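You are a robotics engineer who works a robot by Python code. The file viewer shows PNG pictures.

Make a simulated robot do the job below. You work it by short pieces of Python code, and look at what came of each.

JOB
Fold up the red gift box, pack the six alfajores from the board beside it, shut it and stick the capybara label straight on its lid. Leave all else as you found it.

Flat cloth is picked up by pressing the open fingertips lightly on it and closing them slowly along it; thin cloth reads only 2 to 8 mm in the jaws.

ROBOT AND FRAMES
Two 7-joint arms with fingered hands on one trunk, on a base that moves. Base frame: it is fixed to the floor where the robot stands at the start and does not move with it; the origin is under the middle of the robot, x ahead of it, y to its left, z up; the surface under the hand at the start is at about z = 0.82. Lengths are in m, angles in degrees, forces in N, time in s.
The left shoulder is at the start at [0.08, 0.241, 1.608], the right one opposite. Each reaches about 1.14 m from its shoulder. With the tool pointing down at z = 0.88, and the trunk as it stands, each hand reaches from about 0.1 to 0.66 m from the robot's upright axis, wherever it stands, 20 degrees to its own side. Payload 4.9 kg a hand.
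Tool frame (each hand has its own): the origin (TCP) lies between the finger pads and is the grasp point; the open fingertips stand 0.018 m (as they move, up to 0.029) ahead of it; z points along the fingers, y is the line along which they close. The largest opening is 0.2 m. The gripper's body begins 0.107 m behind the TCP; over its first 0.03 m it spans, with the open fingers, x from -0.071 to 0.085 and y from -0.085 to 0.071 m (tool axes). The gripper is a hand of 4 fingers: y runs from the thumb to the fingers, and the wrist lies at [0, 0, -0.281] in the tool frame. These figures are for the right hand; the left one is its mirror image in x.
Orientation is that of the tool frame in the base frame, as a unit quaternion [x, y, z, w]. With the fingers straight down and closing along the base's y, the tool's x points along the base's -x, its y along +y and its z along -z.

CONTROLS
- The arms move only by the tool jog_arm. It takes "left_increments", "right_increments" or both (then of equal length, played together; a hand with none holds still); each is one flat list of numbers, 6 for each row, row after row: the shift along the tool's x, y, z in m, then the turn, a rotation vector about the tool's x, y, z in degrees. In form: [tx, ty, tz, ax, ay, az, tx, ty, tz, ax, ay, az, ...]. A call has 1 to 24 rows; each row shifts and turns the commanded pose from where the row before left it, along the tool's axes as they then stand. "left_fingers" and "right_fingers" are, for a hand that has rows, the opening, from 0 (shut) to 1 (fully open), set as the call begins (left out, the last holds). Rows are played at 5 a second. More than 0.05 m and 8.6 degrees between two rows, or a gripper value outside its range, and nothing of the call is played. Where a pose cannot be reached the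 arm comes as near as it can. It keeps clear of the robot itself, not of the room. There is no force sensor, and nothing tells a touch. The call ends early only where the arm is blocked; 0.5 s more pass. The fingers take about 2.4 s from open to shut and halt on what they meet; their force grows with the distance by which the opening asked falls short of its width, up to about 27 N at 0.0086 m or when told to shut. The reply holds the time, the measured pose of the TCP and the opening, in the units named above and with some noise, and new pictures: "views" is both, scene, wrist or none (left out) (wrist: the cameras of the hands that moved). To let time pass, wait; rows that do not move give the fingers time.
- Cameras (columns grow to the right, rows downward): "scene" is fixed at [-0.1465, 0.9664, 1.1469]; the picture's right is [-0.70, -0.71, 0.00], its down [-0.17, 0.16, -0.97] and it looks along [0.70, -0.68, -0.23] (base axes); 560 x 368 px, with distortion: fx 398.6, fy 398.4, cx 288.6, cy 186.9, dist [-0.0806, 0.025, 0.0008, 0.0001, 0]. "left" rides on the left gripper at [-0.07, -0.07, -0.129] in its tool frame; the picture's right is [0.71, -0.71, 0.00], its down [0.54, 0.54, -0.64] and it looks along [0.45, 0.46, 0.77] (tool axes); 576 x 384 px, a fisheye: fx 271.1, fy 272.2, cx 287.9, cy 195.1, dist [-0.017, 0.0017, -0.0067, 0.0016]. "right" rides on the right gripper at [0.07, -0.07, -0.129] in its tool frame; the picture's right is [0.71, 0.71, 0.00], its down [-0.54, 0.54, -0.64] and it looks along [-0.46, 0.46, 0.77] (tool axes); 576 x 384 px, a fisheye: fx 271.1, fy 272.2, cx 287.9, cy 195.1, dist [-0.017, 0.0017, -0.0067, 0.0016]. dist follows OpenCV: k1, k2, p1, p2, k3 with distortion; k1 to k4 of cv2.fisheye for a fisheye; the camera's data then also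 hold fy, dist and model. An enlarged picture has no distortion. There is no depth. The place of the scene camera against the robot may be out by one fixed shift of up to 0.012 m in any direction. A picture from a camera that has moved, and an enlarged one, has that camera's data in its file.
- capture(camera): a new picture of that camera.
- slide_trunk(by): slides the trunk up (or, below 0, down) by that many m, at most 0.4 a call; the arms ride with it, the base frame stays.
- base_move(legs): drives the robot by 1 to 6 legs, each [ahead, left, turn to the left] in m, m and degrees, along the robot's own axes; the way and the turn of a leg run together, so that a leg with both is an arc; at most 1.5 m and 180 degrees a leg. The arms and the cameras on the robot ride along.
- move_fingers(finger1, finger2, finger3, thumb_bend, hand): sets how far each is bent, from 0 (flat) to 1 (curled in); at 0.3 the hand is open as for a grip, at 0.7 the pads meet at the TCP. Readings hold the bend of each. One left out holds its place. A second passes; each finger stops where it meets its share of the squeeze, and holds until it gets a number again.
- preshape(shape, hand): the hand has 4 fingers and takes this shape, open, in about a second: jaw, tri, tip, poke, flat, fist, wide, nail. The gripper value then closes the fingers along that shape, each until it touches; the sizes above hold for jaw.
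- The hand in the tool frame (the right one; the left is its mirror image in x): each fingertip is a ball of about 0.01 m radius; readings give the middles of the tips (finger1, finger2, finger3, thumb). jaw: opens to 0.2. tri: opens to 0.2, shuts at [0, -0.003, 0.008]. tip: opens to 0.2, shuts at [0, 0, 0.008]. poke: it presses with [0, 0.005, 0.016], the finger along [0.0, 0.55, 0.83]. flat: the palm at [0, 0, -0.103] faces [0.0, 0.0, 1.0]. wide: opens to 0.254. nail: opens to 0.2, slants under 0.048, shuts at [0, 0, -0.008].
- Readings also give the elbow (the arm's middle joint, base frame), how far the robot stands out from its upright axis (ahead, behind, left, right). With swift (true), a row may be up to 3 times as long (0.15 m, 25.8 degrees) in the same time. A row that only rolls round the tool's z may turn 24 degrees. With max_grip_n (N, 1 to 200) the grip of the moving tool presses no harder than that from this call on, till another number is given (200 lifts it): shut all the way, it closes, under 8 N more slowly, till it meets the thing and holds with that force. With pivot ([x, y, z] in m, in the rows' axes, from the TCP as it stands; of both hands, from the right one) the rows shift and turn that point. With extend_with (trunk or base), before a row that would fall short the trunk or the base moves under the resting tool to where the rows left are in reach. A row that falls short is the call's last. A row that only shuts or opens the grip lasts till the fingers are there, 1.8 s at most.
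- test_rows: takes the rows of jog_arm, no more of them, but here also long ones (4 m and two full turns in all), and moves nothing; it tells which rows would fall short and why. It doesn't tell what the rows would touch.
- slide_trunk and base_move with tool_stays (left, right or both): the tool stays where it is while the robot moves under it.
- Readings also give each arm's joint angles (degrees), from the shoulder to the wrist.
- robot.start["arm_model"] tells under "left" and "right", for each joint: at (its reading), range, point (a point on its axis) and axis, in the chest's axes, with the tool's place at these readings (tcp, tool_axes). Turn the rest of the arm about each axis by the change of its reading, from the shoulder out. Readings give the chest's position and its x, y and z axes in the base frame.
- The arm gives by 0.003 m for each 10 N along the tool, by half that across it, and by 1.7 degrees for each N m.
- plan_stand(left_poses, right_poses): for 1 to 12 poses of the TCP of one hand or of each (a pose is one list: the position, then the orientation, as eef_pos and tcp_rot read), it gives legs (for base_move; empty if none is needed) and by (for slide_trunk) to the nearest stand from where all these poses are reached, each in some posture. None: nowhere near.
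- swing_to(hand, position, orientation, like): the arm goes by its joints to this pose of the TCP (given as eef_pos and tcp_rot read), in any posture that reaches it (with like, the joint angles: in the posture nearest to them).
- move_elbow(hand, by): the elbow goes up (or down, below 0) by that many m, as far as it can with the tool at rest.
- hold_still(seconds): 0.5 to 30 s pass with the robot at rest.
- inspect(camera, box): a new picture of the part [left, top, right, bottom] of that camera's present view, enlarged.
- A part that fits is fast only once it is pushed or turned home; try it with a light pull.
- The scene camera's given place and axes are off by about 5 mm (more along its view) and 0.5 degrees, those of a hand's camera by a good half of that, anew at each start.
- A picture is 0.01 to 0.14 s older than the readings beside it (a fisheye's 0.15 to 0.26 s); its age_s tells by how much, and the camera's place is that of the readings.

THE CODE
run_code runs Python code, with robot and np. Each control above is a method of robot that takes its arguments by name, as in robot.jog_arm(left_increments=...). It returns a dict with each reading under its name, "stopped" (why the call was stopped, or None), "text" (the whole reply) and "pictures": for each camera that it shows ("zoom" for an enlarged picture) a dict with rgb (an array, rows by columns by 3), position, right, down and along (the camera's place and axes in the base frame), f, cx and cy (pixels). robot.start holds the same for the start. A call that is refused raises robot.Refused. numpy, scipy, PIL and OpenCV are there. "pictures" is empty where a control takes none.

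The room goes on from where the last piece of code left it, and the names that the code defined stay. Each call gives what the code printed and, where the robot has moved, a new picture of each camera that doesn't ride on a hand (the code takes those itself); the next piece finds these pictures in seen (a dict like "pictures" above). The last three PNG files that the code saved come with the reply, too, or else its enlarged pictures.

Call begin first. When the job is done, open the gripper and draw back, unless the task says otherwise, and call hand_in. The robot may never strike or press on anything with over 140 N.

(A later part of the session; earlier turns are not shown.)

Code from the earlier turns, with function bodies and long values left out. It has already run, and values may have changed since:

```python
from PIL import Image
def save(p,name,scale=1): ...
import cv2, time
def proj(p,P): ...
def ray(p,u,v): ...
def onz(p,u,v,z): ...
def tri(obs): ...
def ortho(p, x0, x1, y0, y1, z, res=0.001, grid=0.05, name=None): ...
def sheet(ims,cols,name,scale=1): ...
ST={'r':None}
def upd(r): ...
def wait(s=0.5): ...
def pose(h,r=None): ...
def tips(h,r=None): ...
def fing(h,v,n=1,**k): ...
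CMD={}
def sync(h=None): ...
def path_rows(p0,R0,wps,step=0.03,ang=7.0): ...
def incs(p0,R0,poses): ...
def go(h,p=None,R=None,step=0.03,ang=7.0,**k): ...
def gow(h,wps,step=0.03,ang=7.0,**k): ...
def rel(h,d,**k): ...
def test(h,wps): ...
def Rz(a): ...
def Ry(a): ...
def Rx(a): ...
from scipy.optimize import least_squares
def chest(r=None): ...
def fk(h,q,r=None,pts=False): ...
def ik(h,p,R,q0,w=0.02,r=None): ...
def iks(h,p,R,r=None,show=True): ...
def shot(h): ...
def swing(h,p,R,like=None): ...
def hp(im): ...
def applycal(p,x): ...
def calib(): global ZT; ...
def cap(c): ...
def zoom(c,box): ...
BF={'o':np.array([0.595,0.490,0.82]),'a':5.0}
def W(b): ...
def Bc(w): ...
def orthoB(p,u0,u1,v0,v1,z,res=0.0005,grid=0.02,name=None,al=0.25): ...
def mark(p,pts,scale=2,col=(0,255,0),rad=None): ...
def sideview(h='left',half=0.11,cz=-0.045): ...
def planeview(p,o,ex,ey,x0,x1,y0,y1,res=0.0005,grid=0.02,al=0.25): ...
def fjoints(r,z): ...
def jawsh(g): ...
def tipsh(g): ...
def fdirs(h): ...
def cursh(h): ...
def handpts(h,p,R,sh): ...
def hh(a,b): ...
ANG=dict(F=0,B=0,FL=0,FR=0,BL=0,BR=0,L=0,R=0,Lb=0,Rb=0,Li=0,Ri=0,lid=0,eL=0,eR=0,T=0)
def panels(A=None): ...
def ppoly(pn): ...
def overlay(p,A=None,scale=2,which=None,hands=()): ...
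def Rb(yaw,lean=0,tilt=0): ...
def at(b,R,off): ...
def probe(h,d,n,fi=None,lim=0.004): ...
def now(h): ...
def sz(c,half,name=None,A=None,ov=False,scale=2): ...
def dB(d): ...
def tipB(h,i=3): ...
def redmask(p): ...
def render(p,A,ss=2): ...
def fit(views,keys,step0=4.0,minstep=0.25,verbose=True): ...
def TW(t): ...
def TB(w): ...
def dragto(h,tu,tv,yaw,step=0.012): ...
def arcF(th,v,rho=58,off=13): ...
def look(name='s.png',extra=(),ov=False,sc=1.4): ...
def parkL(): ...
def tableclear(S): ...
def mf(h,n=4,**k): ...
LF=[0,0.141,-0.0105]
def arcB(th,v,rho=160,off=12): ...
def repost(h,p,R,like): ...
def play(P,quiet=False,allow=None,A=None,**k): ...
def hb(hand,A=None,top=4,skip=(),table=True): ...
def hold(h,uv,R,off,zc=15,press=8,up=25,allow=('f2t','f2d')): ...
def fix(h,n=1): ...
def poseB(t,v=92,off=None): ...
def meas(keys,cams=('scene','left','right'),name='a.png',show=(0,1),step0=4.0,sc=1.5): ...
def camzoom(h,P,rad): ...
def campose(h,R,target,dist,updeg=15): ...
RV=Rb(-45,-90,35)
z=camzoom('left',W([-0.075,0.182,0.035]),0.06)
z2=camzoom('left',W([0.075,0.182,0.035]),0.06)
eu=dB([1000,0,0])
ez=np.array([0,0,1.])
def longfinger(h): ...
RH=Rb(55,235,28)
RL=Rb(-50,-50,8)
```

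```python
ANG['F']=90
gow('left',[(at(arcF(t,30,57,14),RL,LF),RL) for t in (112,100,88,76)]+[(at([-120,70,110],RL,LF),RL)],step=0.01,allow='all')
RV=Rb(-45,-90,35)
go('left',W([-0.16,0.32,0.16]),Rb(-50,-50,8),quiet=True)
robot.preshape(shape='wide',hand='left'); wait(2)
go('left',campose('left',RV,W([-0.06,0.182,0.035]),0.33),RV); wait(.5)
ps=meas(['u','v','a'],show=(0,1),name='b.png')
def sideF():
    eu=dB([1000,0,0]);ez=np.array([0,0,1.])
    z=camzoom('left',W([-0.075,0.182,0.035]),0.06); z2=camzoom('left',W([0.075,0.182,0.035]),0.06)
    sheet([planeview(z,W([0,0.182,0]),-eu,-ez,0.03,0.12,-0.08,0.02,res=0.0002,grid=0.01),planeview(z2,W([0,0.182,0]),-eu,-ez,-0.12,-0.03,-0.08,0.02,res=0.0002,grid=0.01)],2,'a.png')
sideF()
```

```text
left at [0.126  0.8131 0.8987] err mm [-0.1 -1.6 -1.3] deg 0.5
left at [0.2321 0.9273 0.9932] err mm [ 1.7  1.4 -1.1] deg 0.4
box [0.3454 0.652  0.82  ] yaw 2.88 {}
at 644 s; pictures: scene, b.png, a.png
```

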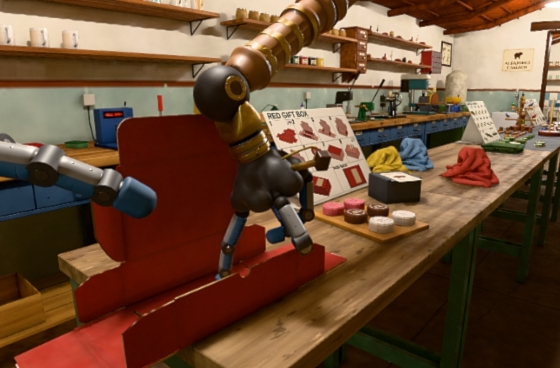

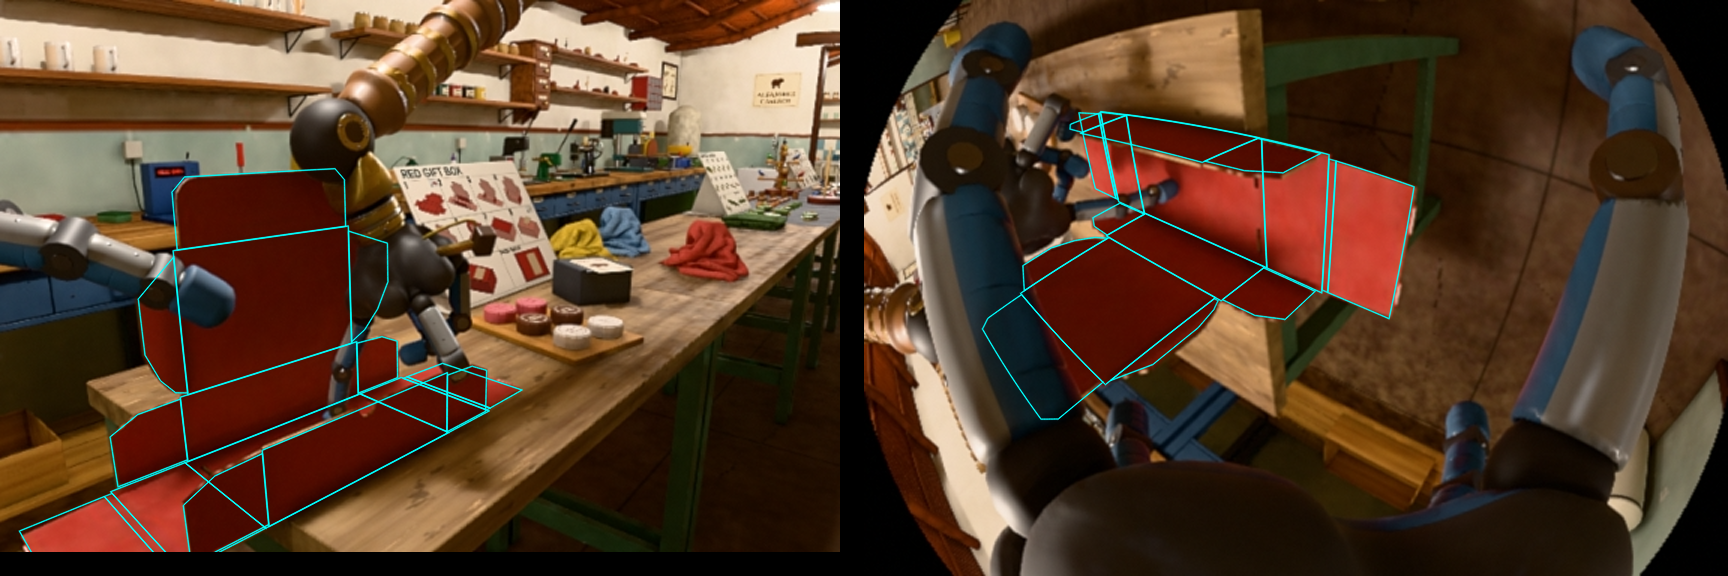

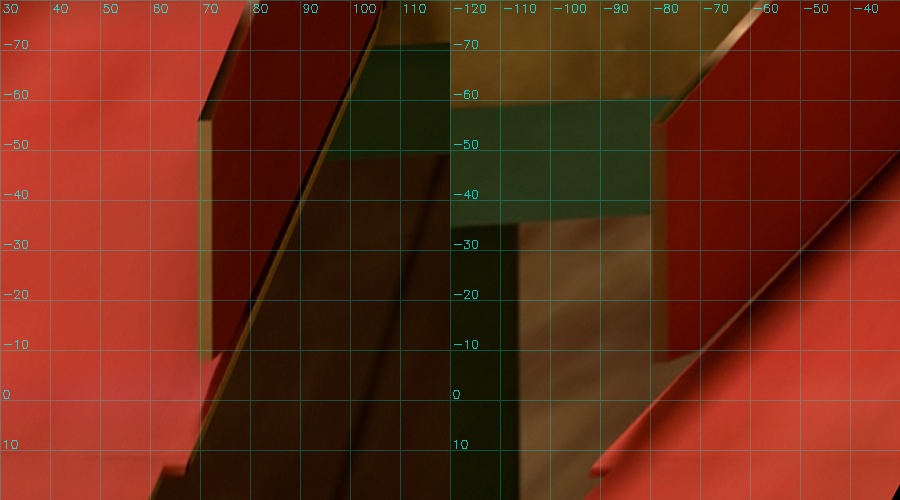

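```python
BF['a']-=0.6; BF['o']=W([0.0015,0,0]); ANG.update(F=90,B=90,lid=0)
def flappose(fb,s,t,rho=52,off=11,z=33,tilt=16,daz=0):
    """fb: -1 front, +1 back; s: +1 left, -1 right; t: fold angle"""
    a=np.radians(t); rad=np.array([-fb*np.sin(a),s*np.cos(a)]); nrm=np.array([fb*np.cos(a),s*np.sin(a)])
    xy=np.array([fb*74.5,s*113])+rho*rad+off*nrm
    b=np.radians(np.interp(t,[-20,0,90,125],[50,52,92,112])+daz); d=np.array([fb*np.cos(b),s*np.sin(b)])   # from tip toward the hand
    az=np.degrees(np.arctan2(-d[1],-d[0])); R=Rb(az,az+180,tilt)
    return at([xy[0],xy[1],z],R,LF),R
hr=now('right')
for fb,n,A0 in((-1,'FL',{}),(1,'BL',{'FL':90})):
    q=np.array(ST['r']['left_joint angles'])
    for t in(-20,0,30,60,90,110,125):
        p,R=flappose(fb,1,t); hl=handpts('left',p,R,'long'); q,e=ik('left',p,R,q)
        print(n,t,hh(hl,hr),hb(hl,{**A0,n:max(t,0)},3,table=False),np.round(q),'%.1f'%e)
```

```text
FL -20 (165, 'wrist', 'wrist') [(13, 'FL', 'f2d'), (30, 'L', 'f2t'), (39, 'F', 'f2d')] [  80.   69. -136.  116.   47.  -80.    2.] 0.0
FL 0 (163, 'wrist', 'wrist') [(-4, 'FL', 'f2d'), (21, 'L', 'f2t'), (30, 'Lb', 'f2t')] [  79.   70. -134.  114.   49.  -79.   -1.] 0.0
FL 30 (154, 'wrist', 'wrist') [(-3, 'FL', 'f2d'), (20, 'L', 'f2t'), (29, 'Lb', 'f2t')] [  73.   72. -132.  109.   50.  -75.  -13.] 0.0
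FL 60 (134, 'wrist', 'wrist') [(-3, 'FL', 'f2d'), (20, 'L', 'f2t'), (33, 'floor', 'f2t')] [  67.   73. -131.  105.   51.  -72.  -24.] 0.0
FL 90 (107, 'wrist', 'wrist') [(-3, 'FL', 'f2d'), (17, 'eL', 'palm'), (20, 'L', 'f2t')] [  61.   74. -131.  103.   51.  -69.  -33.] 0.0
FL 110 (86, 'wrist', 'wrist') [(-13, 'eL', 'palm'), (-3, 'FL', 'f2d'), (20, 'floor', 'f2t')] [  56.   75. -131.  102.   50.  -67.  -40.] 0.0
FL 125 (70, 'wrist', 'wrist') [(-22, 'eL', 'palm'), (-3, 'FL', 'f2d'), (20, 'floor', 'f2t')] [  54.   76. -132.  101.   49.  -65.  -46.] 0.0
BL -20 (165, 'wrist', 'wrist') [(13, 'BL', 'f2d'), (30, 'L', 'f2t'), (39, 'B', 'f2d')] [  46.   73. -122.   75.   60.  -55.  -84.] 0.0
BL 0 (163, 'wrist', 'wrist') [(-4, 'BL', 'f2d'), (21, 'L', 'f2t'), (30, 'Lb', 'f2t')] [  48.   73. -123.   78.   58.  -56.  -81.] 0.0
BL 30 (154, 'wrist', 'wrist') [(-3, 'BL', 'f2d'), (20, 'L', 'f2t'), (29, 'Lb', 'f2t')] [  54.   73. -124.   85.   55.  -62.  -66.] 0.0
BL 60 (134, 'wrist', 'wrist') [(-3, 'BL', 'f2d'), (20, 'L', 'f2t'), (20, 'eL', 'f2p')] [  58.   71. -124.   92.   52.  -68.  -51.] 0.0
BL 90 (107, 'wrist', 'wrist') [(-3, 'BL', 'f2d'), (2, 'eL', 'palm'), (16, 'FL', 'f2d')] [  61.   69. -124.   97.   51.  -74.  -37.] 0.0
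BL 110 (86, 'wrist', 'wrist') [(-3, 'BL', 'f2d'), (-3, 'eL', 'palm'), (14, 'FL', 'f2d')] [  62.   66. -123.   99.   51.  -79.  -25.] 0.0
BL 125 (70, 'wrist', 'wrist') [(-13, 'eL', 'palm'), (-3, 'BL', 'f2d'), (20, 'floor', 'f2t')] [  62.   64. -122.  101.   51.  -83.  -17.] 0.0
at 644 s; pictures: none, as the robot has not moved
```

```python
def flappose(fb,s,t,rho=52,off=11.5,z=33,tilt=14):
    a=np.radians(t); rad=np.array([-fb*np.sin(a),s*np.cos(a)]); nrm=np.array([fb*np.cos(a),s*np.sin(a)])
    xy=np.array([fb*74.5,s*113])+rho*rad+off*nrm
    b=np.radians(np.interp(t,[-20,0,90,125],[55,55,72,72] if fb<0 else [60,62,108,128])); d=np.array([fb*np.cos(b),s*np.sin(b)])
    az=np.degrees(np.arctan2(-d[1],-d[0])); R=Rb(az,az+180,tilt)
    return at([xy[0],xy[1],z],R,LF),R
for fb,n,A0 in((-1,'FL',{}),(1,'BL',{'FL':90})):
    for t in(0,60,90,110,125):
        p,R=flappose(fb,1,t); hl=handpts('left',p,R,'long')
        print(n,t,hh(hl,hr),hb(hl,{**A0,n:max(t,0)},3,table=False))
def foldflap(h,n,peak=124,start=0):
    fb=-1 if n[0]=='F' else 1; s=1 if n[1]=='L' else -1
    p,R=flappose(fb,s,start-18)
    gow(h,[(p+dB([0,s*25,75]),R),(p,R)],quiet=True); fix(h)
    ts=list(np.arange(start-5,peak,12))+[peak]
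    gow(h,[flappose(fb,s,t) for t in ts],step=0.01,allow=['f2t','f2d','f2m']); wait(.5); print('peak tip',tipB(h,1))
    gow(h,[flappose(fb,s,t) for t in (peak-12,peak-24,peak-36,peak-50)],step=0.01,allow='all',quiet=True); ANG[n]=peak-33
    p,R=CMD[h]; go(h,p+dB([0,s*60,70]),R,quiet=True)
go('left',W([-0.16,0.32,0.16]),Rb(-50,-50,8),quiet=True)
longfinger('left')
foldflap('left','FL')
go('left',W([-0.06,0.36,0.2]),Rb(-60,-90,15),quiet=True)
ps=meas(['FL','u','v','a'],show=(0,1))
```

```text
FL 0 (174, 'wrist', 'wrist') [(-3, 'FL', 'f2d'), (21, 'L', 'f2t'), (30, 'Lb', 'f2t')]
FL 60 (143, 'wrist', 'wrist') [(-2, 'FL', 'f2d'), (20, 'L', 'f2t'), (34, 'floor', 'f2t')]
FL 90 (118, 'wrist', 'wrist') [(-2, 'FL', 'f2d'), (20, 'L', 'f2t'), (21, 'floor', 'f2t')]
FL 110 (100, 'wrist', 'wrist') [(-2, 'FL', 'f2d'), (20, 'floor', 'f2t'), (21, 'L', 'f2t')]
FL 125 (87, 'wrist', 'wrist') [(-2, 'FL', 'f2d'), (20, 'floor', 'f2t'), (27, 'L', 'f2t')]
BL 0 (175, 'wrist', 'wrist') [(-3, 'BL', 'f2d'), (21, 'L', 'f2t'), (30, 'Lb', 'f2t')]
BL 60 (143, 'wrist', 'wrist') [(-3, 'BL', 'f2d'), (20, 'L', 'f2t'), (24, 'eL', 'f2p')]
BL 90 (113, 'wrist', 'wrist') [(-2, 'BL', 'f2d'), (15, 'eL', 'palm'), (16, 'FL', 'f2d')]
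BL 110 (90, 'wrist', 'wrist') [(-2, 'BL', 'f2d'), (11, 'eL', 'palm'), (13, 'FL', 'f2d')]
BL 125 (71, 'wrist', 'wrist') [(-2, 'BL', 'f2d'), (8, 'eL', 'palm'), (20, 'FL', 'f2m')]
left 4 [0.75, 0.22, 0.75, 0.83] [[-0.0338, 0.0001, -0.0384], [0.0, 0.1235, -0.0022], [0.034, -0.0006, -0.0389], [0.0002, 0.0001, 0.0087]]
left 2 [0.75, 0.1, 0.75, 0.99] [[-0.0338, 0.0001, -0.0384], [0.0008, 0.1393, -0.0105], [0.034, -0.0006, -0.0389], [-0.0004, 0.0353, -0.0486]]
left fixed [-0.2 -0.7  0.7] deg 0.4
left at [0.2721 0.8752 0.877 ] err mm [2.2 0.  0.1] deg 0.4
peak tip [-24.5  97.1  32.2]
box [0.3446 0.6515 0.82  ] yaw 2.53 {'FL': 95.0}
at 672 s; pictures: scene, a.png
```

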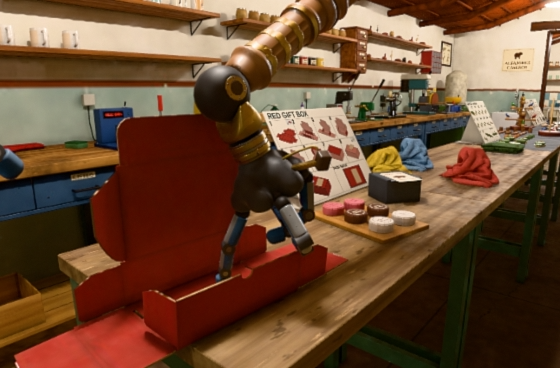

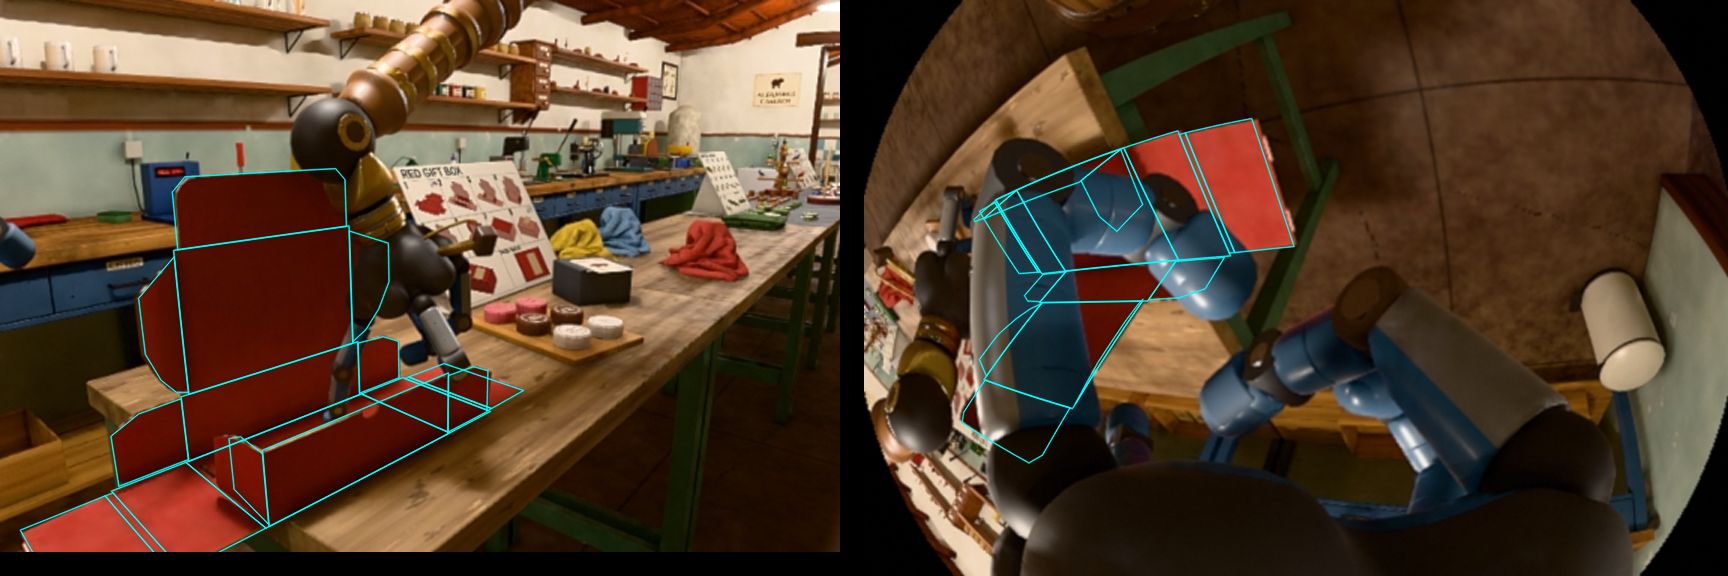

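```python
ANG['FL']=83
foldflap('left','FL',peak=131,start=83); ANG['FL']=90
foldflap('left','BL',peak=131); ANG['BL']=90
go('left',W([-0.06,0.33,0.2]),Rb(-60,-90,10),quiet=True)
robot.preshape(shape='wide',hand='left'); wait(2)
def topview(h='left',name='a.png',d=0.30,tilt=-5):
    s=1 if h=='left' else -1
    RV=Rb(-45*s,-90*s,tilt); T=W([-0.015,0.113*s,0.05])
    go(h,campose(h,RV,T,d,10)+np.array([0,0.0,0]),RV,quiet=True); wait(.5)
    z=camzoom(h,T,0.11); Image.fromarray(overlay(z,None,1.8)).save(name); return z
z=topview(d=0.36)
```

```text
left fixed [1.7 1.8 2. ] deg 0.3
left at [0.2652 0.8708 0.8773] err mm [1.  2.6 0.4] deg 0.4
peak tip [-26.2  91.9  33.5]
left fixed [-0.2  0.  -0.7] deg 0.1
left at [0.2769 0.8461 0.8771] err mm [-1.   0.   0.2] deg 0.3
peak tip [21.4 84.  34. ]
Traceback (most recent call last):
  File "code69", line 10, in topview
    go(h,campose(h,RV,T,d,10)+np.array([0,0.0,0]),RV,quiet=True); wait(.5)
    ~~^^^^^^^^^^^^^^^^^^^^^^^^^^^^^^^^^^^^^^^^^^^^^^^^^^^^^^^^^^
  File "code7", line 44, in go
    return play({h:path_rows(p0,R0,[(p0 if p is None else p,R0 if R is None else R)],step,ang)},**k)
  File "code52", line 13, in play
    return _play2(P,quiet,**k)
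  File "code51", line 12, in play
    if 'fall short' in t: raise RuntimeError('not moved: '+t[:420])
                          ^^^^^^^^^^^^^^^^^^^^^^^^^^^^^^^^^^^^^^^^^
RuntimeError: not moved: left hand would fall short: row 8 (row 8: the arm would meet the other arm; short by 0.008 m and 1.0 degrees; the last pose is in reach with the trunk moved by 0.05 m; with extend_with the robot looks for a place from which the rows are in reach)
left fingertips at the last pose, as now bent (base frame): [[0.148, 0.642, 1.053], [0.344, 0.649, 1.053], [0.335, 0.844, 1.07], [0.141, 0.834, 1.073]]
at 703 s; pictures: scene
```

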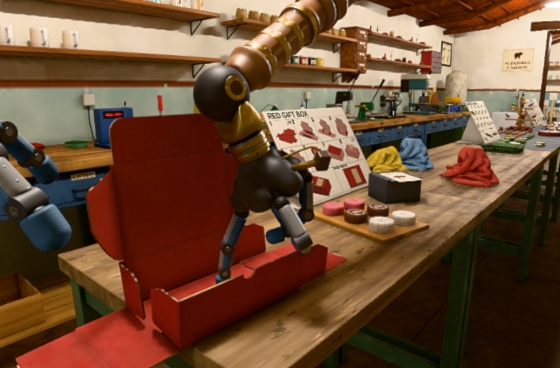

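```python
RV=Rb(-45,-90,15); T=W([-0.01,0.113,0.05])
go('left',campose('left',RV,T,0.38,5),RV,quiet=True); wait(.5)
z=camzoom('left',T,0.12)
ps=meas(['B','lid','u','v','a','eL'],show=(0,1),name='b.png')
Image.fromarray(overlay(z,None,1.8)).save('a.png')
```

```text
box [0.3449 0.6505 0.82  ] yaw 3.12 {'B': 89.0, 'lid': -4.2, 'eL': 35.8}
at 706 s; pictures: scene, b.png, a.png
```

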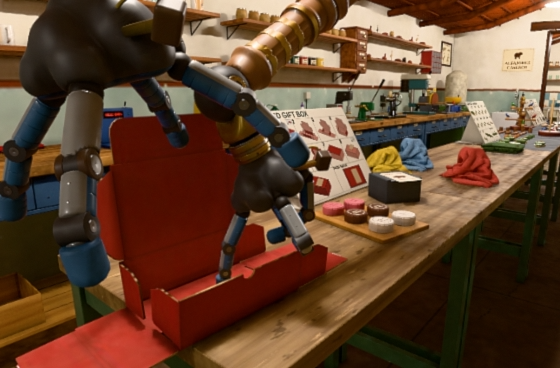

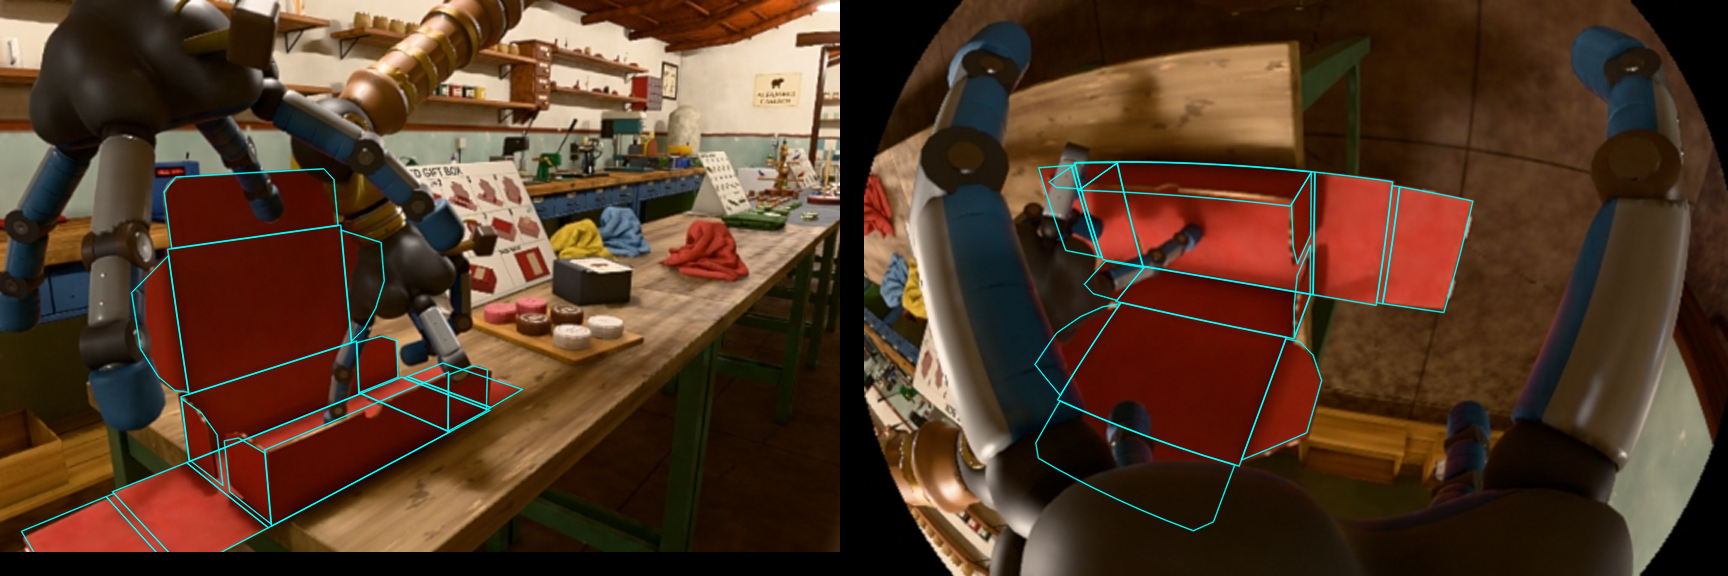

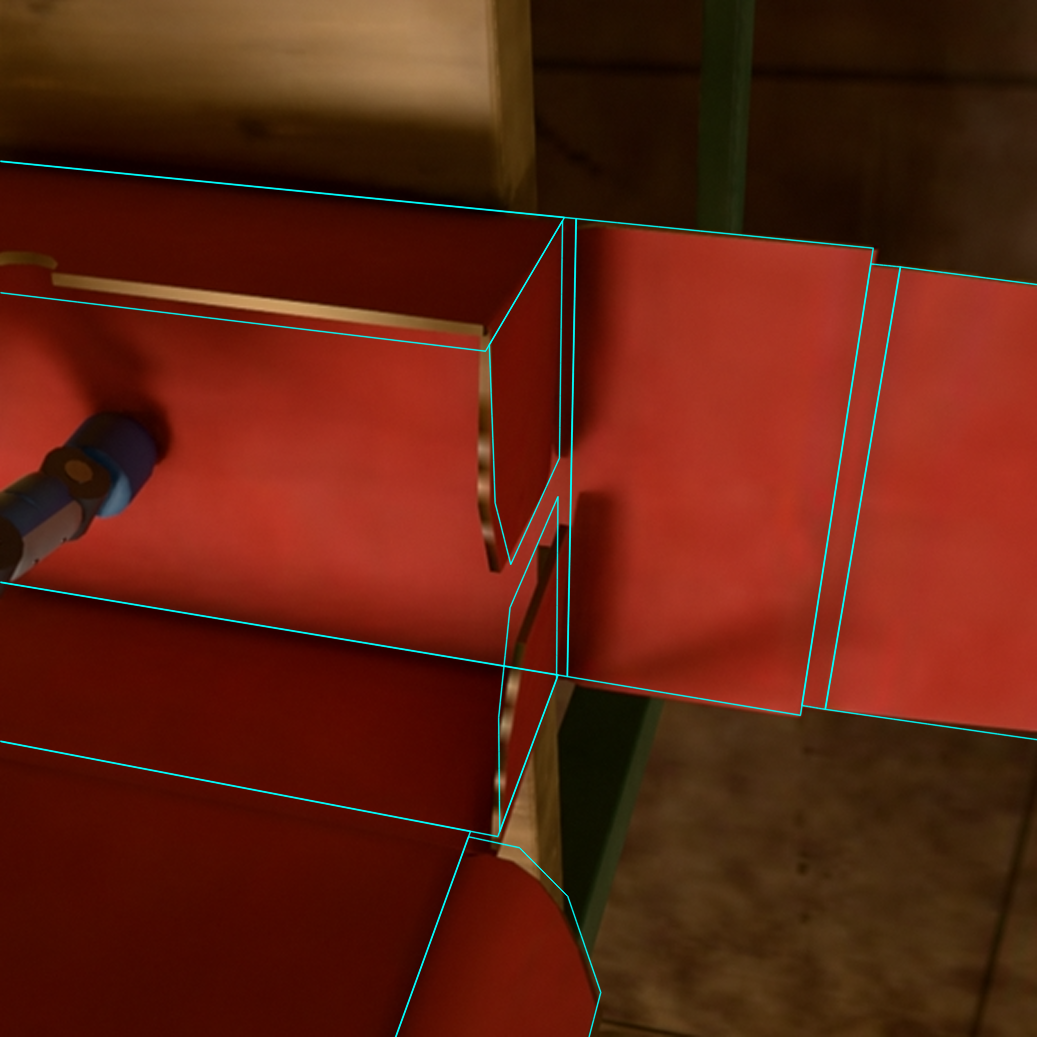

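```python
ANG.update(F=87,B=86.5,lid=-1.5,FL=91,BL=85,eL=36)
go('left',W([-0.10,0.36,0.2]),Rb(-55,-90,0),quiet=True)
rel('right',[0,0,0.015],quiet=True,allow='all',step=0.005); sync('right'); gow('right',[(CMD['right'][0]+dB([-20,-30,110]),CMD['right'][1])],quiet=True)
RV=Rb(135,0,0)
go('right',[0.32,0.30,1.08],Rb(90)); robot.preshape(shape='wide',hand='right'); wait(2)
OV=[]
for T,R in(([0.42,0.12,0.84],Rb(90)),([0.42,0.0,0.84],Rb(45)),([0.45,-0.15,0.86],Rb(20))):
    go('right',campose('right',R,np.array(T),0.36,12),R); wait(.6); OV.append(cap('right'))
    OV.append(camzoom('right',np.array(T),0.17))
sheet([OV[1],OV[3],OV[5]],3,'a.png')
```

```text
right at [0.3194 0.2999 1.0786] err mm [-0.6 -0.1 -1.4] deg 0.2
right at [0.3696 0.0669 1.0272] err mm [-2.9 -0.1 -1.7] deg 0.2
right at [ 0.3469 -0.0049  1.0248] err mm [-2.  -1.  -4.1] deg 0.4
right at [ 0.3834 -0.1242  1.045 ] err mm [-0.5 -0.7 -3.9] deg 0.5
at 723 s; pictures: scene, a.png
```

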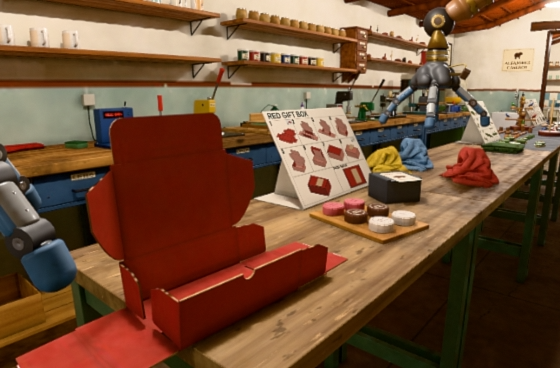

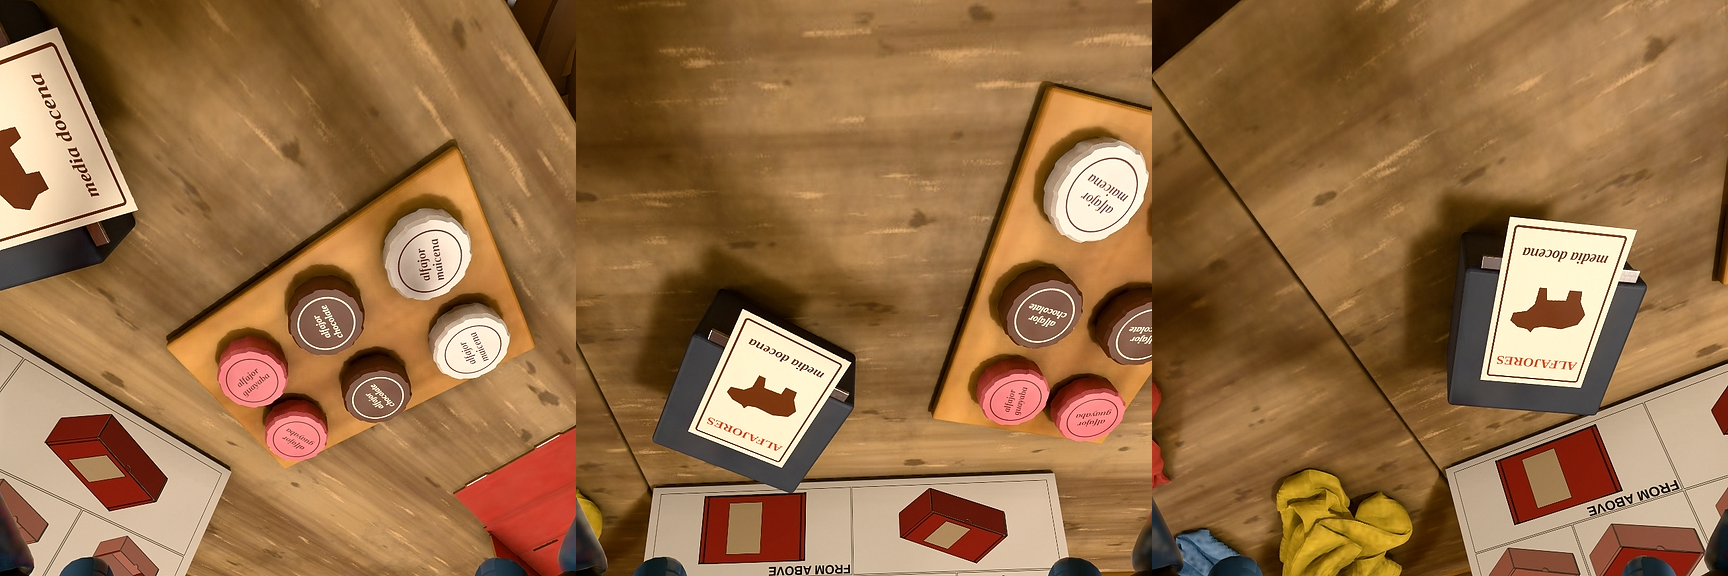

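```python
a,b,c=OV[1],OV[3],OV[5]
for n,o in dict(A=[(a,428,259),(b,525,191)],C=[(a,326,320),(b,467,315)],E=[(a,252,376),(b,437,398)],F=[(a,296,437),(b,512,416)],bd1=[(a,456,146),(b,474,85)],bd2=[(a,167,343),(b,356,414)],
  l1=[(b,166,308),(c,357,217)],l2=[(b,277,361),(c,485,230),(a,137,210)],l3=[(b,206,468),(c,430,388)],l4=[(b,110,430),(c,330,380)]).items(): print(n,*tri(o))
print([onz(a,*u,0.857) for u in[(428,259),(473,347),(326,320),(376,392),(252,376),(296,437)]])
print([onz(a,*u,0.831) for u in[(456,146),(167,343),(287,466),(535,344)]])
ortho(a,0.25,0.6,-0.02,0.3,0.857,res=0.0004,grid=0.02,name='a.png');
```

```text
A [0.3111 0.141  0.8427] [array([0.5, 0.6]), array([-0.9, -0.1])]
C [0.3871 0.1216 0.862 ] [array([0.5, 0.6]), array([-0.8, -0.1])]
E [0.4603 0.1204 0.8606] [array([0.1, 0.1]), array([-0.2, -0. ])]
F [0.4787 0.1915 0.8564] [array([-0.6, -0.9]), array([1.2, 0.4])]
bd1 [0.2611 0.099  0.8239] [array([0., 0.]), array([-0., -0.])]
bd2 [0.509  0.0661 0.8238] [array([0.1, 0.1]), array([-0.1, -0. ])]
l1 [ 0.3773 -0.0786  0.8955] [array([0. , 0.1]), array([-0.1, -0. ])]
l2 [ 0.4132 -0.0098  0.8934] [array([-0.9,  0.7]), array([-0.5, -0. ]), array([1.7, 0.8])]
l3 [ 0.5121 -0.0621  0.8986] [array([0.1, 0.1]), array([-0.1, -0.1])]
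l4 [ 0.4748 -0.129   0.9015] [array([0.8, 1.4]), array([-1.2, -1.1])]
[array([0.3108, 0.1338, 0.857 ]), array([0.3202, 0.2134, 0.857 ]), array([0.3885, 0.1231, 0.857 ]), array([0.3984, 0.1991, 0.857 ]), array([0.4622, 0.1217, 0.857 ]), array([0.4786, 0.1923, 0.857 ])]
[array([0.262 , 0.0967, 0.831 ]), array([0.5046, 0.0645, 0.831 ]), array([0.526 , 0.2322, 0.831 ]), array([0.2829, 0.263 , 0.831 ])]
at 723 s; pictures: a.png
```

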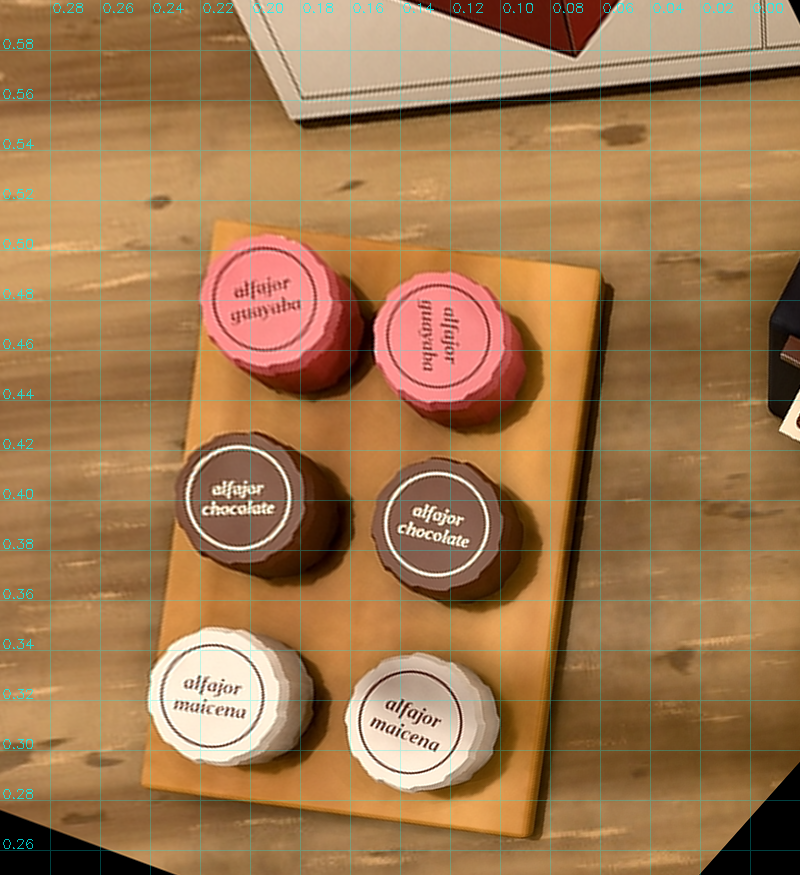

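```python
ALF={'A':[0.3108,0.1338],'B':[0.3202,0.2134],'C':[0.3885,0.1231],'D':[0.3984,0.1991],'E':[0.4622,0.1217],'F':[0.4786,0.1923]}
OBS={'board':(np.array([(0.262,0.097),(0.505,0.065),(0.526,0.232),(0.283,0.263)]),0.832),
     'disp':(np.array([(0.385,-0.105),(0.44,0.005),(0.55,-0.05),(0.495,-0.16)]),0.902)}
def obsclear(S,skip=()):
    res=[]
    for k,(G,zt) in OBS.items():
        if k in skip: continue
        c=(G*1000).astype(np.float32).reshape(-1,1,2)
        d2=np.array([max(0,-cv2.pointPolygonTest(c,(float(x*1000),float(y*1000)),True)) for x,y in S[:,:2]])/1000
        res.append(((np.hypot(d2,np.maximum(S[:,2]-zt,0))-S[:,3]).min()*1000,k))
    for k,c in ALF.items():
        if k in skip: continue
        d2=np.maximum(np.hypot(*(S[:,:2]-c).T)-0.028,0); res.append(((np.hypot(d2,np.maximum(S[:,2]-0.861,0))-S[:,3]).min()*1000,k))
    T=TB(S[:,:3]); n=np.array([-255,0,125.])/np.hypot(255,125)
    d=np.linalg.norm(np.maximum(np.c_[(T-[-45,0,0])@n,T[:,1]+280,-680-T[:,1],T[:,2]-260,T[:,0]-160],0),axis=1)-S[:,3]*1000
    res.append((d.min(),'card')); r=min(res); return round(r[0]),r[1]
_play3=play
def play(P,quiet=False,obs=(),**k):
    for h in P:
        sh=cursh(h); c0=obsclear(handpts(h,*CMD[h],sh)[0],obs); c=min(obsclear(handpts(h,p,R,sh)[0],obs) for p,R in P[h])
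        if c[0]<min(3,c0[0]-1): raise RuntimeError('%s would touch %s'%(h,c))
    return _play3(P,quiet,**k)
gow('right',[([0.30,0.05,1.10],Rb(45)),([0.25,0.30,1.05],Rb(55,235,10))],quiet=True)
ps=meas(['u','v','a'],show=(0,1))
longfinger('right'); longfinger('left')
RH=Rb(-55,125,28)
gow('left',[(at([-20,70,150],RH,LF),RH)],quiet=True)
hold('left',(0,35),RH,LF,zc=12,press=9)
hl=now('left')
for fb,n,A0 in((-1,'FR',{}),(1,'BR',{'FR':90})):
    for t in(-18,0,60,90,110,133):
        p,R=flappose(fb,-1,t); hr=handpts('right',p,R,'long')
        print(n,t,hh(hl,hr),hb(hr,{**A0,n:max(t,0)},3,table=False),obsclear(hr[0]))
```

```text
box [0.3429 0.6516 0.82  ] yaw 3.45 {}
right 4 [0.75, 0.22, 0.75, 0.82] [[0.034, -0.0009, -0.0381], [-0.0003, 0.1226, -0.003], [-0.0344, -0.0001, -0.0393], [-0.0002, 0.0001, 0.008]]
right 2 [0.75, 0.1, 0.75, 1.0] [[0.034, -0.0009, -0.0381], [0.0, 0.1399, -0.0099], [-0.0344, -0.0001, -0.0393], [0.0, 0.0337, -0.0484]]
left 4 [0.75, 0.25, 0.75, 0.82] [[-0.034, 0.0003, -0.0375], [-0.0003, 0.1176, -0.0019], [0.0354, 0.0003, -0.0381], [0.0008, 0.0002, 0.0081]]
left 2 [0.75, 0.1, 0.75, 1.0] [[-0.034, 0.0003, -0.0375], [0.0008, 0.1381, -0.009], [0.0354, 0.0003, -0.0381], [0.0002, 0.034, -0.0491]]
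left fixed [-0.1  0.1 -0. ] deg 0.2
left at [0.2624 0.788  0.8842] err mm [2.1 0.1 4.3] deg 2.5
[[-90.9, 108.0, 97.7], [1.4, 36.5, 13.4], [-33.6, 147.3, 98.6], [-42.6, 98.3, 93.8]]
FR -18 (183, 'wrist', 'wrist') [(10, 'FR', 'f2d'), (29, 'R', 'f2t'), (38, 'F', 'f2d')] (109, 'board')
FR 0 (181, 'wrist', 'wrist') [(-5, 'FR', 'f2d'), (21, 'R', 'f2t'), (30, 'Rb', 'f2t')] (101, 'board')
FR 60 (152, 'wrist', 'wrist') [(-3, 'FR', 'f2d'), (20, 'R', 'f2t'), (34, 'floor', 'f2t')] (111, 'board')
FR 90 (127, 'wrist', 'wrist') [(-2, 'FR', 'f2d'), (20, 'R', 'f2t'), (21, 'floor', 'f2t')] (135, 'board')
FR 110 (108, 'wrist', 'wrist') [(-1, 'FR', 'f2d'), (20, 'floor', 'f2t'), (21, 'R', 'f2t')] (152, 'board')
FR 133 (90, 'wrist', 'wrist') [(-1, 'FR', 'f2d'), (20, 'floor', 'f2t'), (32, 'R', 'f2t')] (168, 'board')
BR -18 (187, 'wrist', 'wrist') [(10, 'BR', 'f2d'), (29, 'R', 'f2t'), (30, 'eR', 'f2m')] (128, 'board')
BR 0 (186, 'wrist', 'wrist') [(-6, 'BR', 'f2d'), (21, 'R', 'f2t'), (27, 'eR', 'f2p')] (119, 'board')
BR 60 (154, 'wrist', 'wrist') [(-4, 'BR', 'f2d'), (20, 'R', 'f2t'), (34, 'floor', 'f2t')] (124, 'board')
BR 90 (123, 'wrist', 'wrist') [(-2, 'BR', 'f2d'), (18, 'FR', 'f2d'), (20, 'R', 'f2t')] (142, 'B')
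BR 110 (99, 'wrist', 'wrist') [(-1, 'BR', 'f2d'), (15, 'FR', 'f2d'), (20, 'floor', 'f2t')] (155, 'board')
BR 133 (73, 'wrist', 'wrist') [(0, 'BR', 'f2d'), (20, 'floor', 'f2t'), (25, 'FR', 'f2m')] (174, 'board')
at 756 s; pictures: scene, a.png
```

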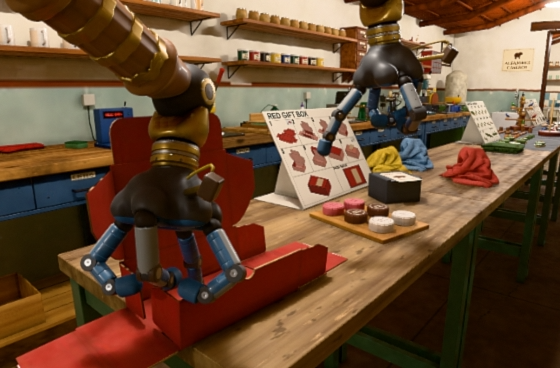

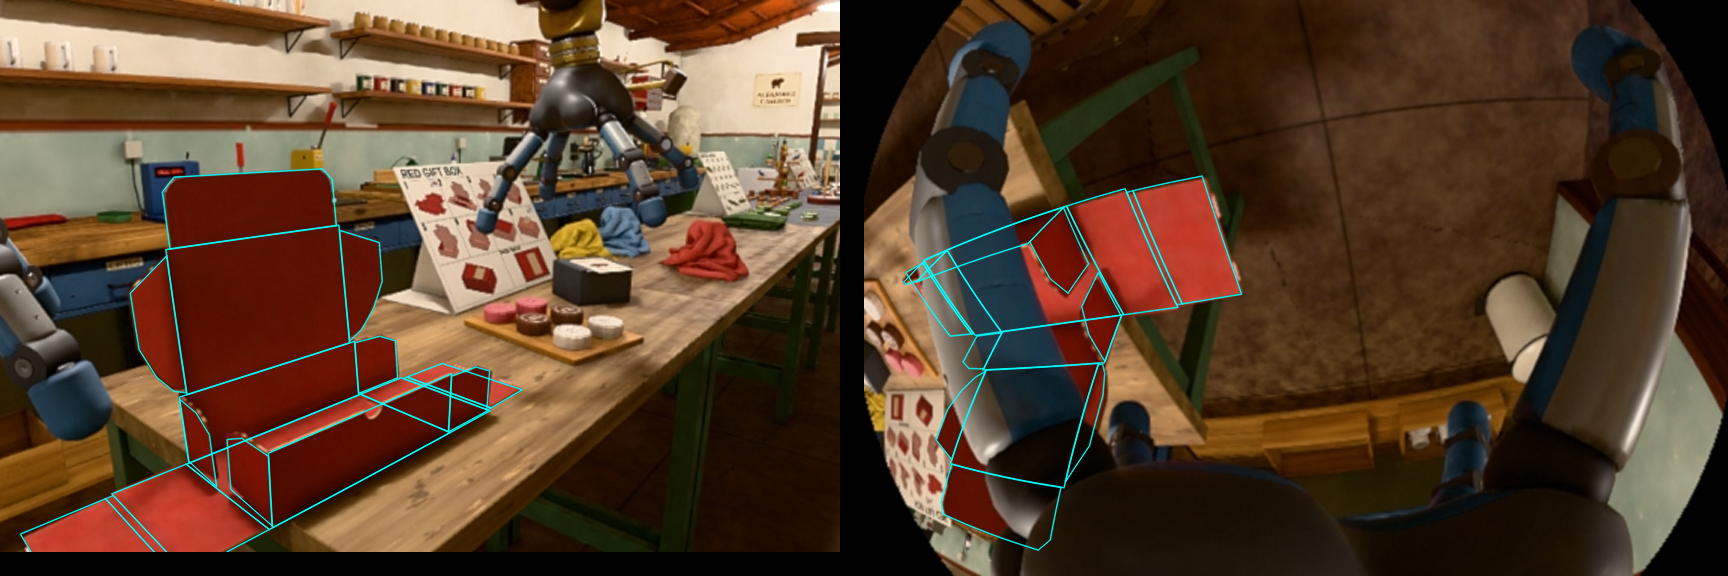

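```python
foldflap('right','FR',peak=130); ANG['FR']=90
foldflap('right','BR',peak=134); ANG['BR']=90
go('right',W([-0.06,-0.33,0.2]),Rb(60,90,5),quiet=True)
robot.preshape(shape='wide',hand='right'); wait(2)
def viewside(h,name='a.png',tilt=15,d=0.38,rad=0.12,T=None,ov=True):
    s=1 if h=='left' else -1
    RV=Rb(-45*s,-90*s,tilt); T=W([-0.01,0.113*s,0.05]) if T is None else T
    go(h,campose(h,RV,T,d,5),RV,quiet=True); wait(.6)
    z=camzoom(h,T,rad); Image.fromarray(overlay(z,None,1.8,which=None if ov else ['none'])).save(name); return z
z=viewside('right')
```

```text
right fixed [ 0.2  2.1 -0.5] deg 0.3
right at [0.2869 0.4272 0.8781] err mm [0.9 0.3 1.2] deg 0.3
peak tip [-26.2 -89.3  33.7]
right fixed [-1.  -0.8 -0.6] deg 0.3
right at [0.2972 0.4506 0.875 ] err mm [-0.8 -3.  -1.9] deg 0.5
peak tip [ 18.5 -88.8  29.6]
at 794 s; pictures: scene, a.png
```

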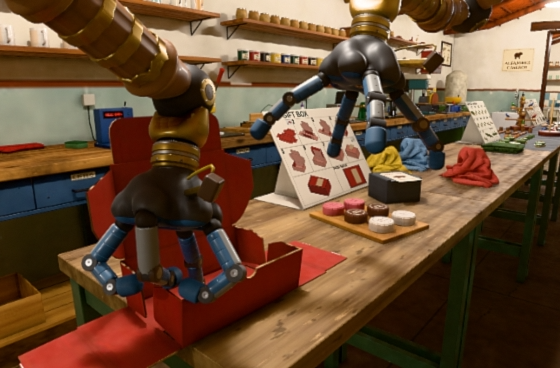

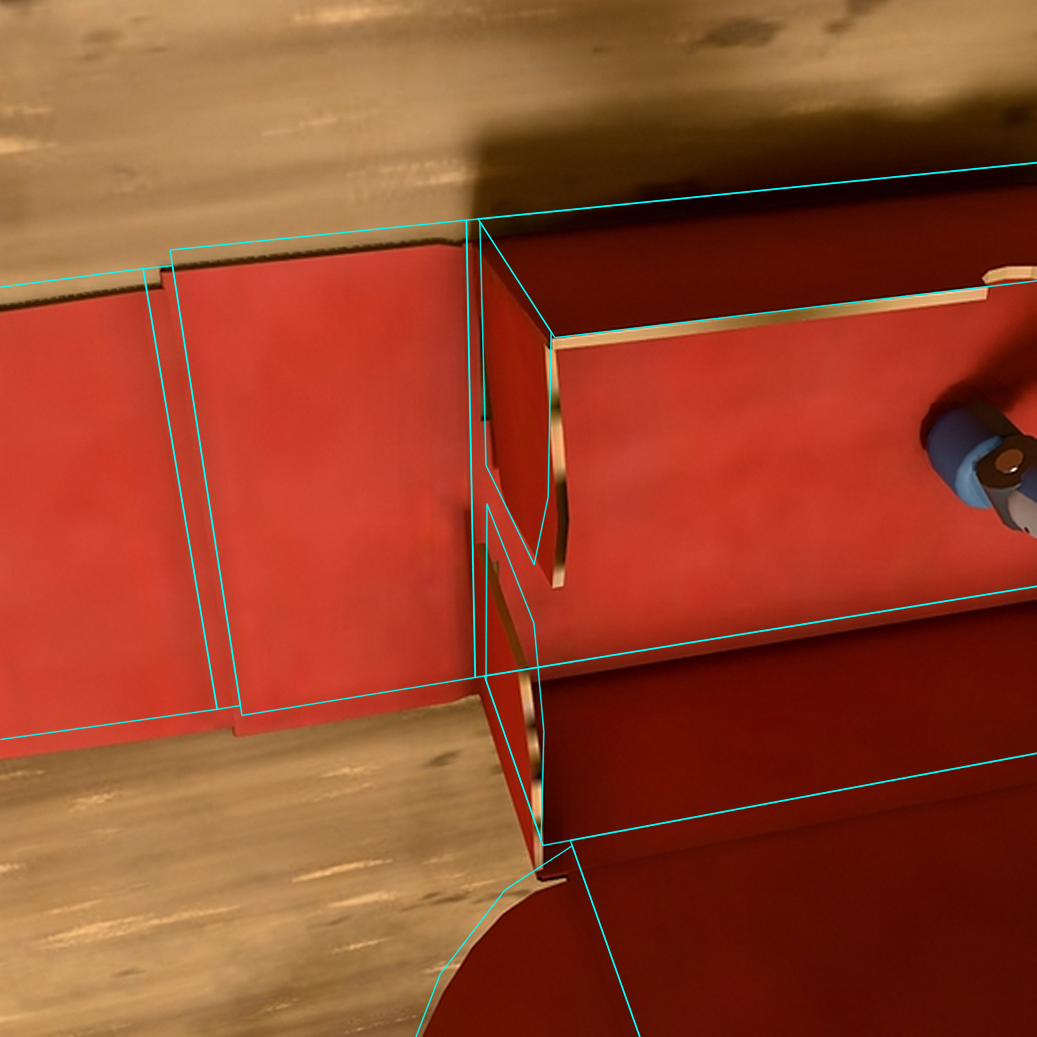

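```python
def solve(obs,keys,prior=0.05):
    """obs: (view, scale, panel, (u,v[,dz]) in the flat blank, pixel)"""
    o0=BF['o'].copy();a0=BF['a'];A0=dict(ANG)
    def put(x):
        d=dict(zip(keys,x)); BF['a']=a0+d.get('a',0); BF['o']=o0+Rz(a0).apply([d.get('u',0),d.get('v',0),0])/1000
        for k in keys:
            if k in ANG: ANG[k]=A0[k]+d[k]
    def f(x):
        put(x);PN=panels();r=[]
        for p,sc,k,uv,px in obs:
            R,t,_=PN[k];q=np.array(list(uv)+[0]*(3-len(uv)))/1000
            r+=list((proj(p,W(R.apply(q)+t))+0.5)*sc-0.5-np.array(px))
        return np.r_[r,prior*np.array(x)]
    s=least_squares(f,np.zeros(len(keys)),diff_step=None,x_scale=1.0);put(s.x)
    print('box',np.round(BF['o'],4),'yaw %.2f'%BF['a'],{k:round(float(ANG[k]),1) for k in keys if k in ANG},'res',np.round(s.fun[:2*len(obs)]).astype(int).tolist())
solve([(z,1.8,'R',(-75,-189,1.3),(162,271)),(z,1.8,'R',(75,-189,1.3),(235,733)),(z,1.8,'R',(75,-116,1.3),(481,694)),(z,1.8,'F',(-147,-113),(553,344)),(z,1.8,'F',(-147,-11),(987,293)),(z,1.8,'FR',(-129,-182),(558,586)),(z,1.8,'B',(146,-113),(538,878)),(z,1.8,'BR',(129,-182),(493,563))],['u','v','a','F','B','FR','BR'])
ps=meas(['lid'],show=(0,2),name='b.png')
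Image.fromarray(overlay(z,None,1.5)).save('a.png')
```

```text
box [0.3513 0.6507 0.82  ] yaw 2.85 {'F': 82.3, 'B': 96.8, 'FR': 94.9, 'BR': 86.1} res [9, 6, 2, 1, -12, 4, -2, -2, -4, 2, -1, -6, -3, -46, 6, 29]
box [0.3513 0.6507 0.82  ] yaw 2.85 {'lid': -17.5}
at 794 s; pictures: scene, b.png, a.png
```

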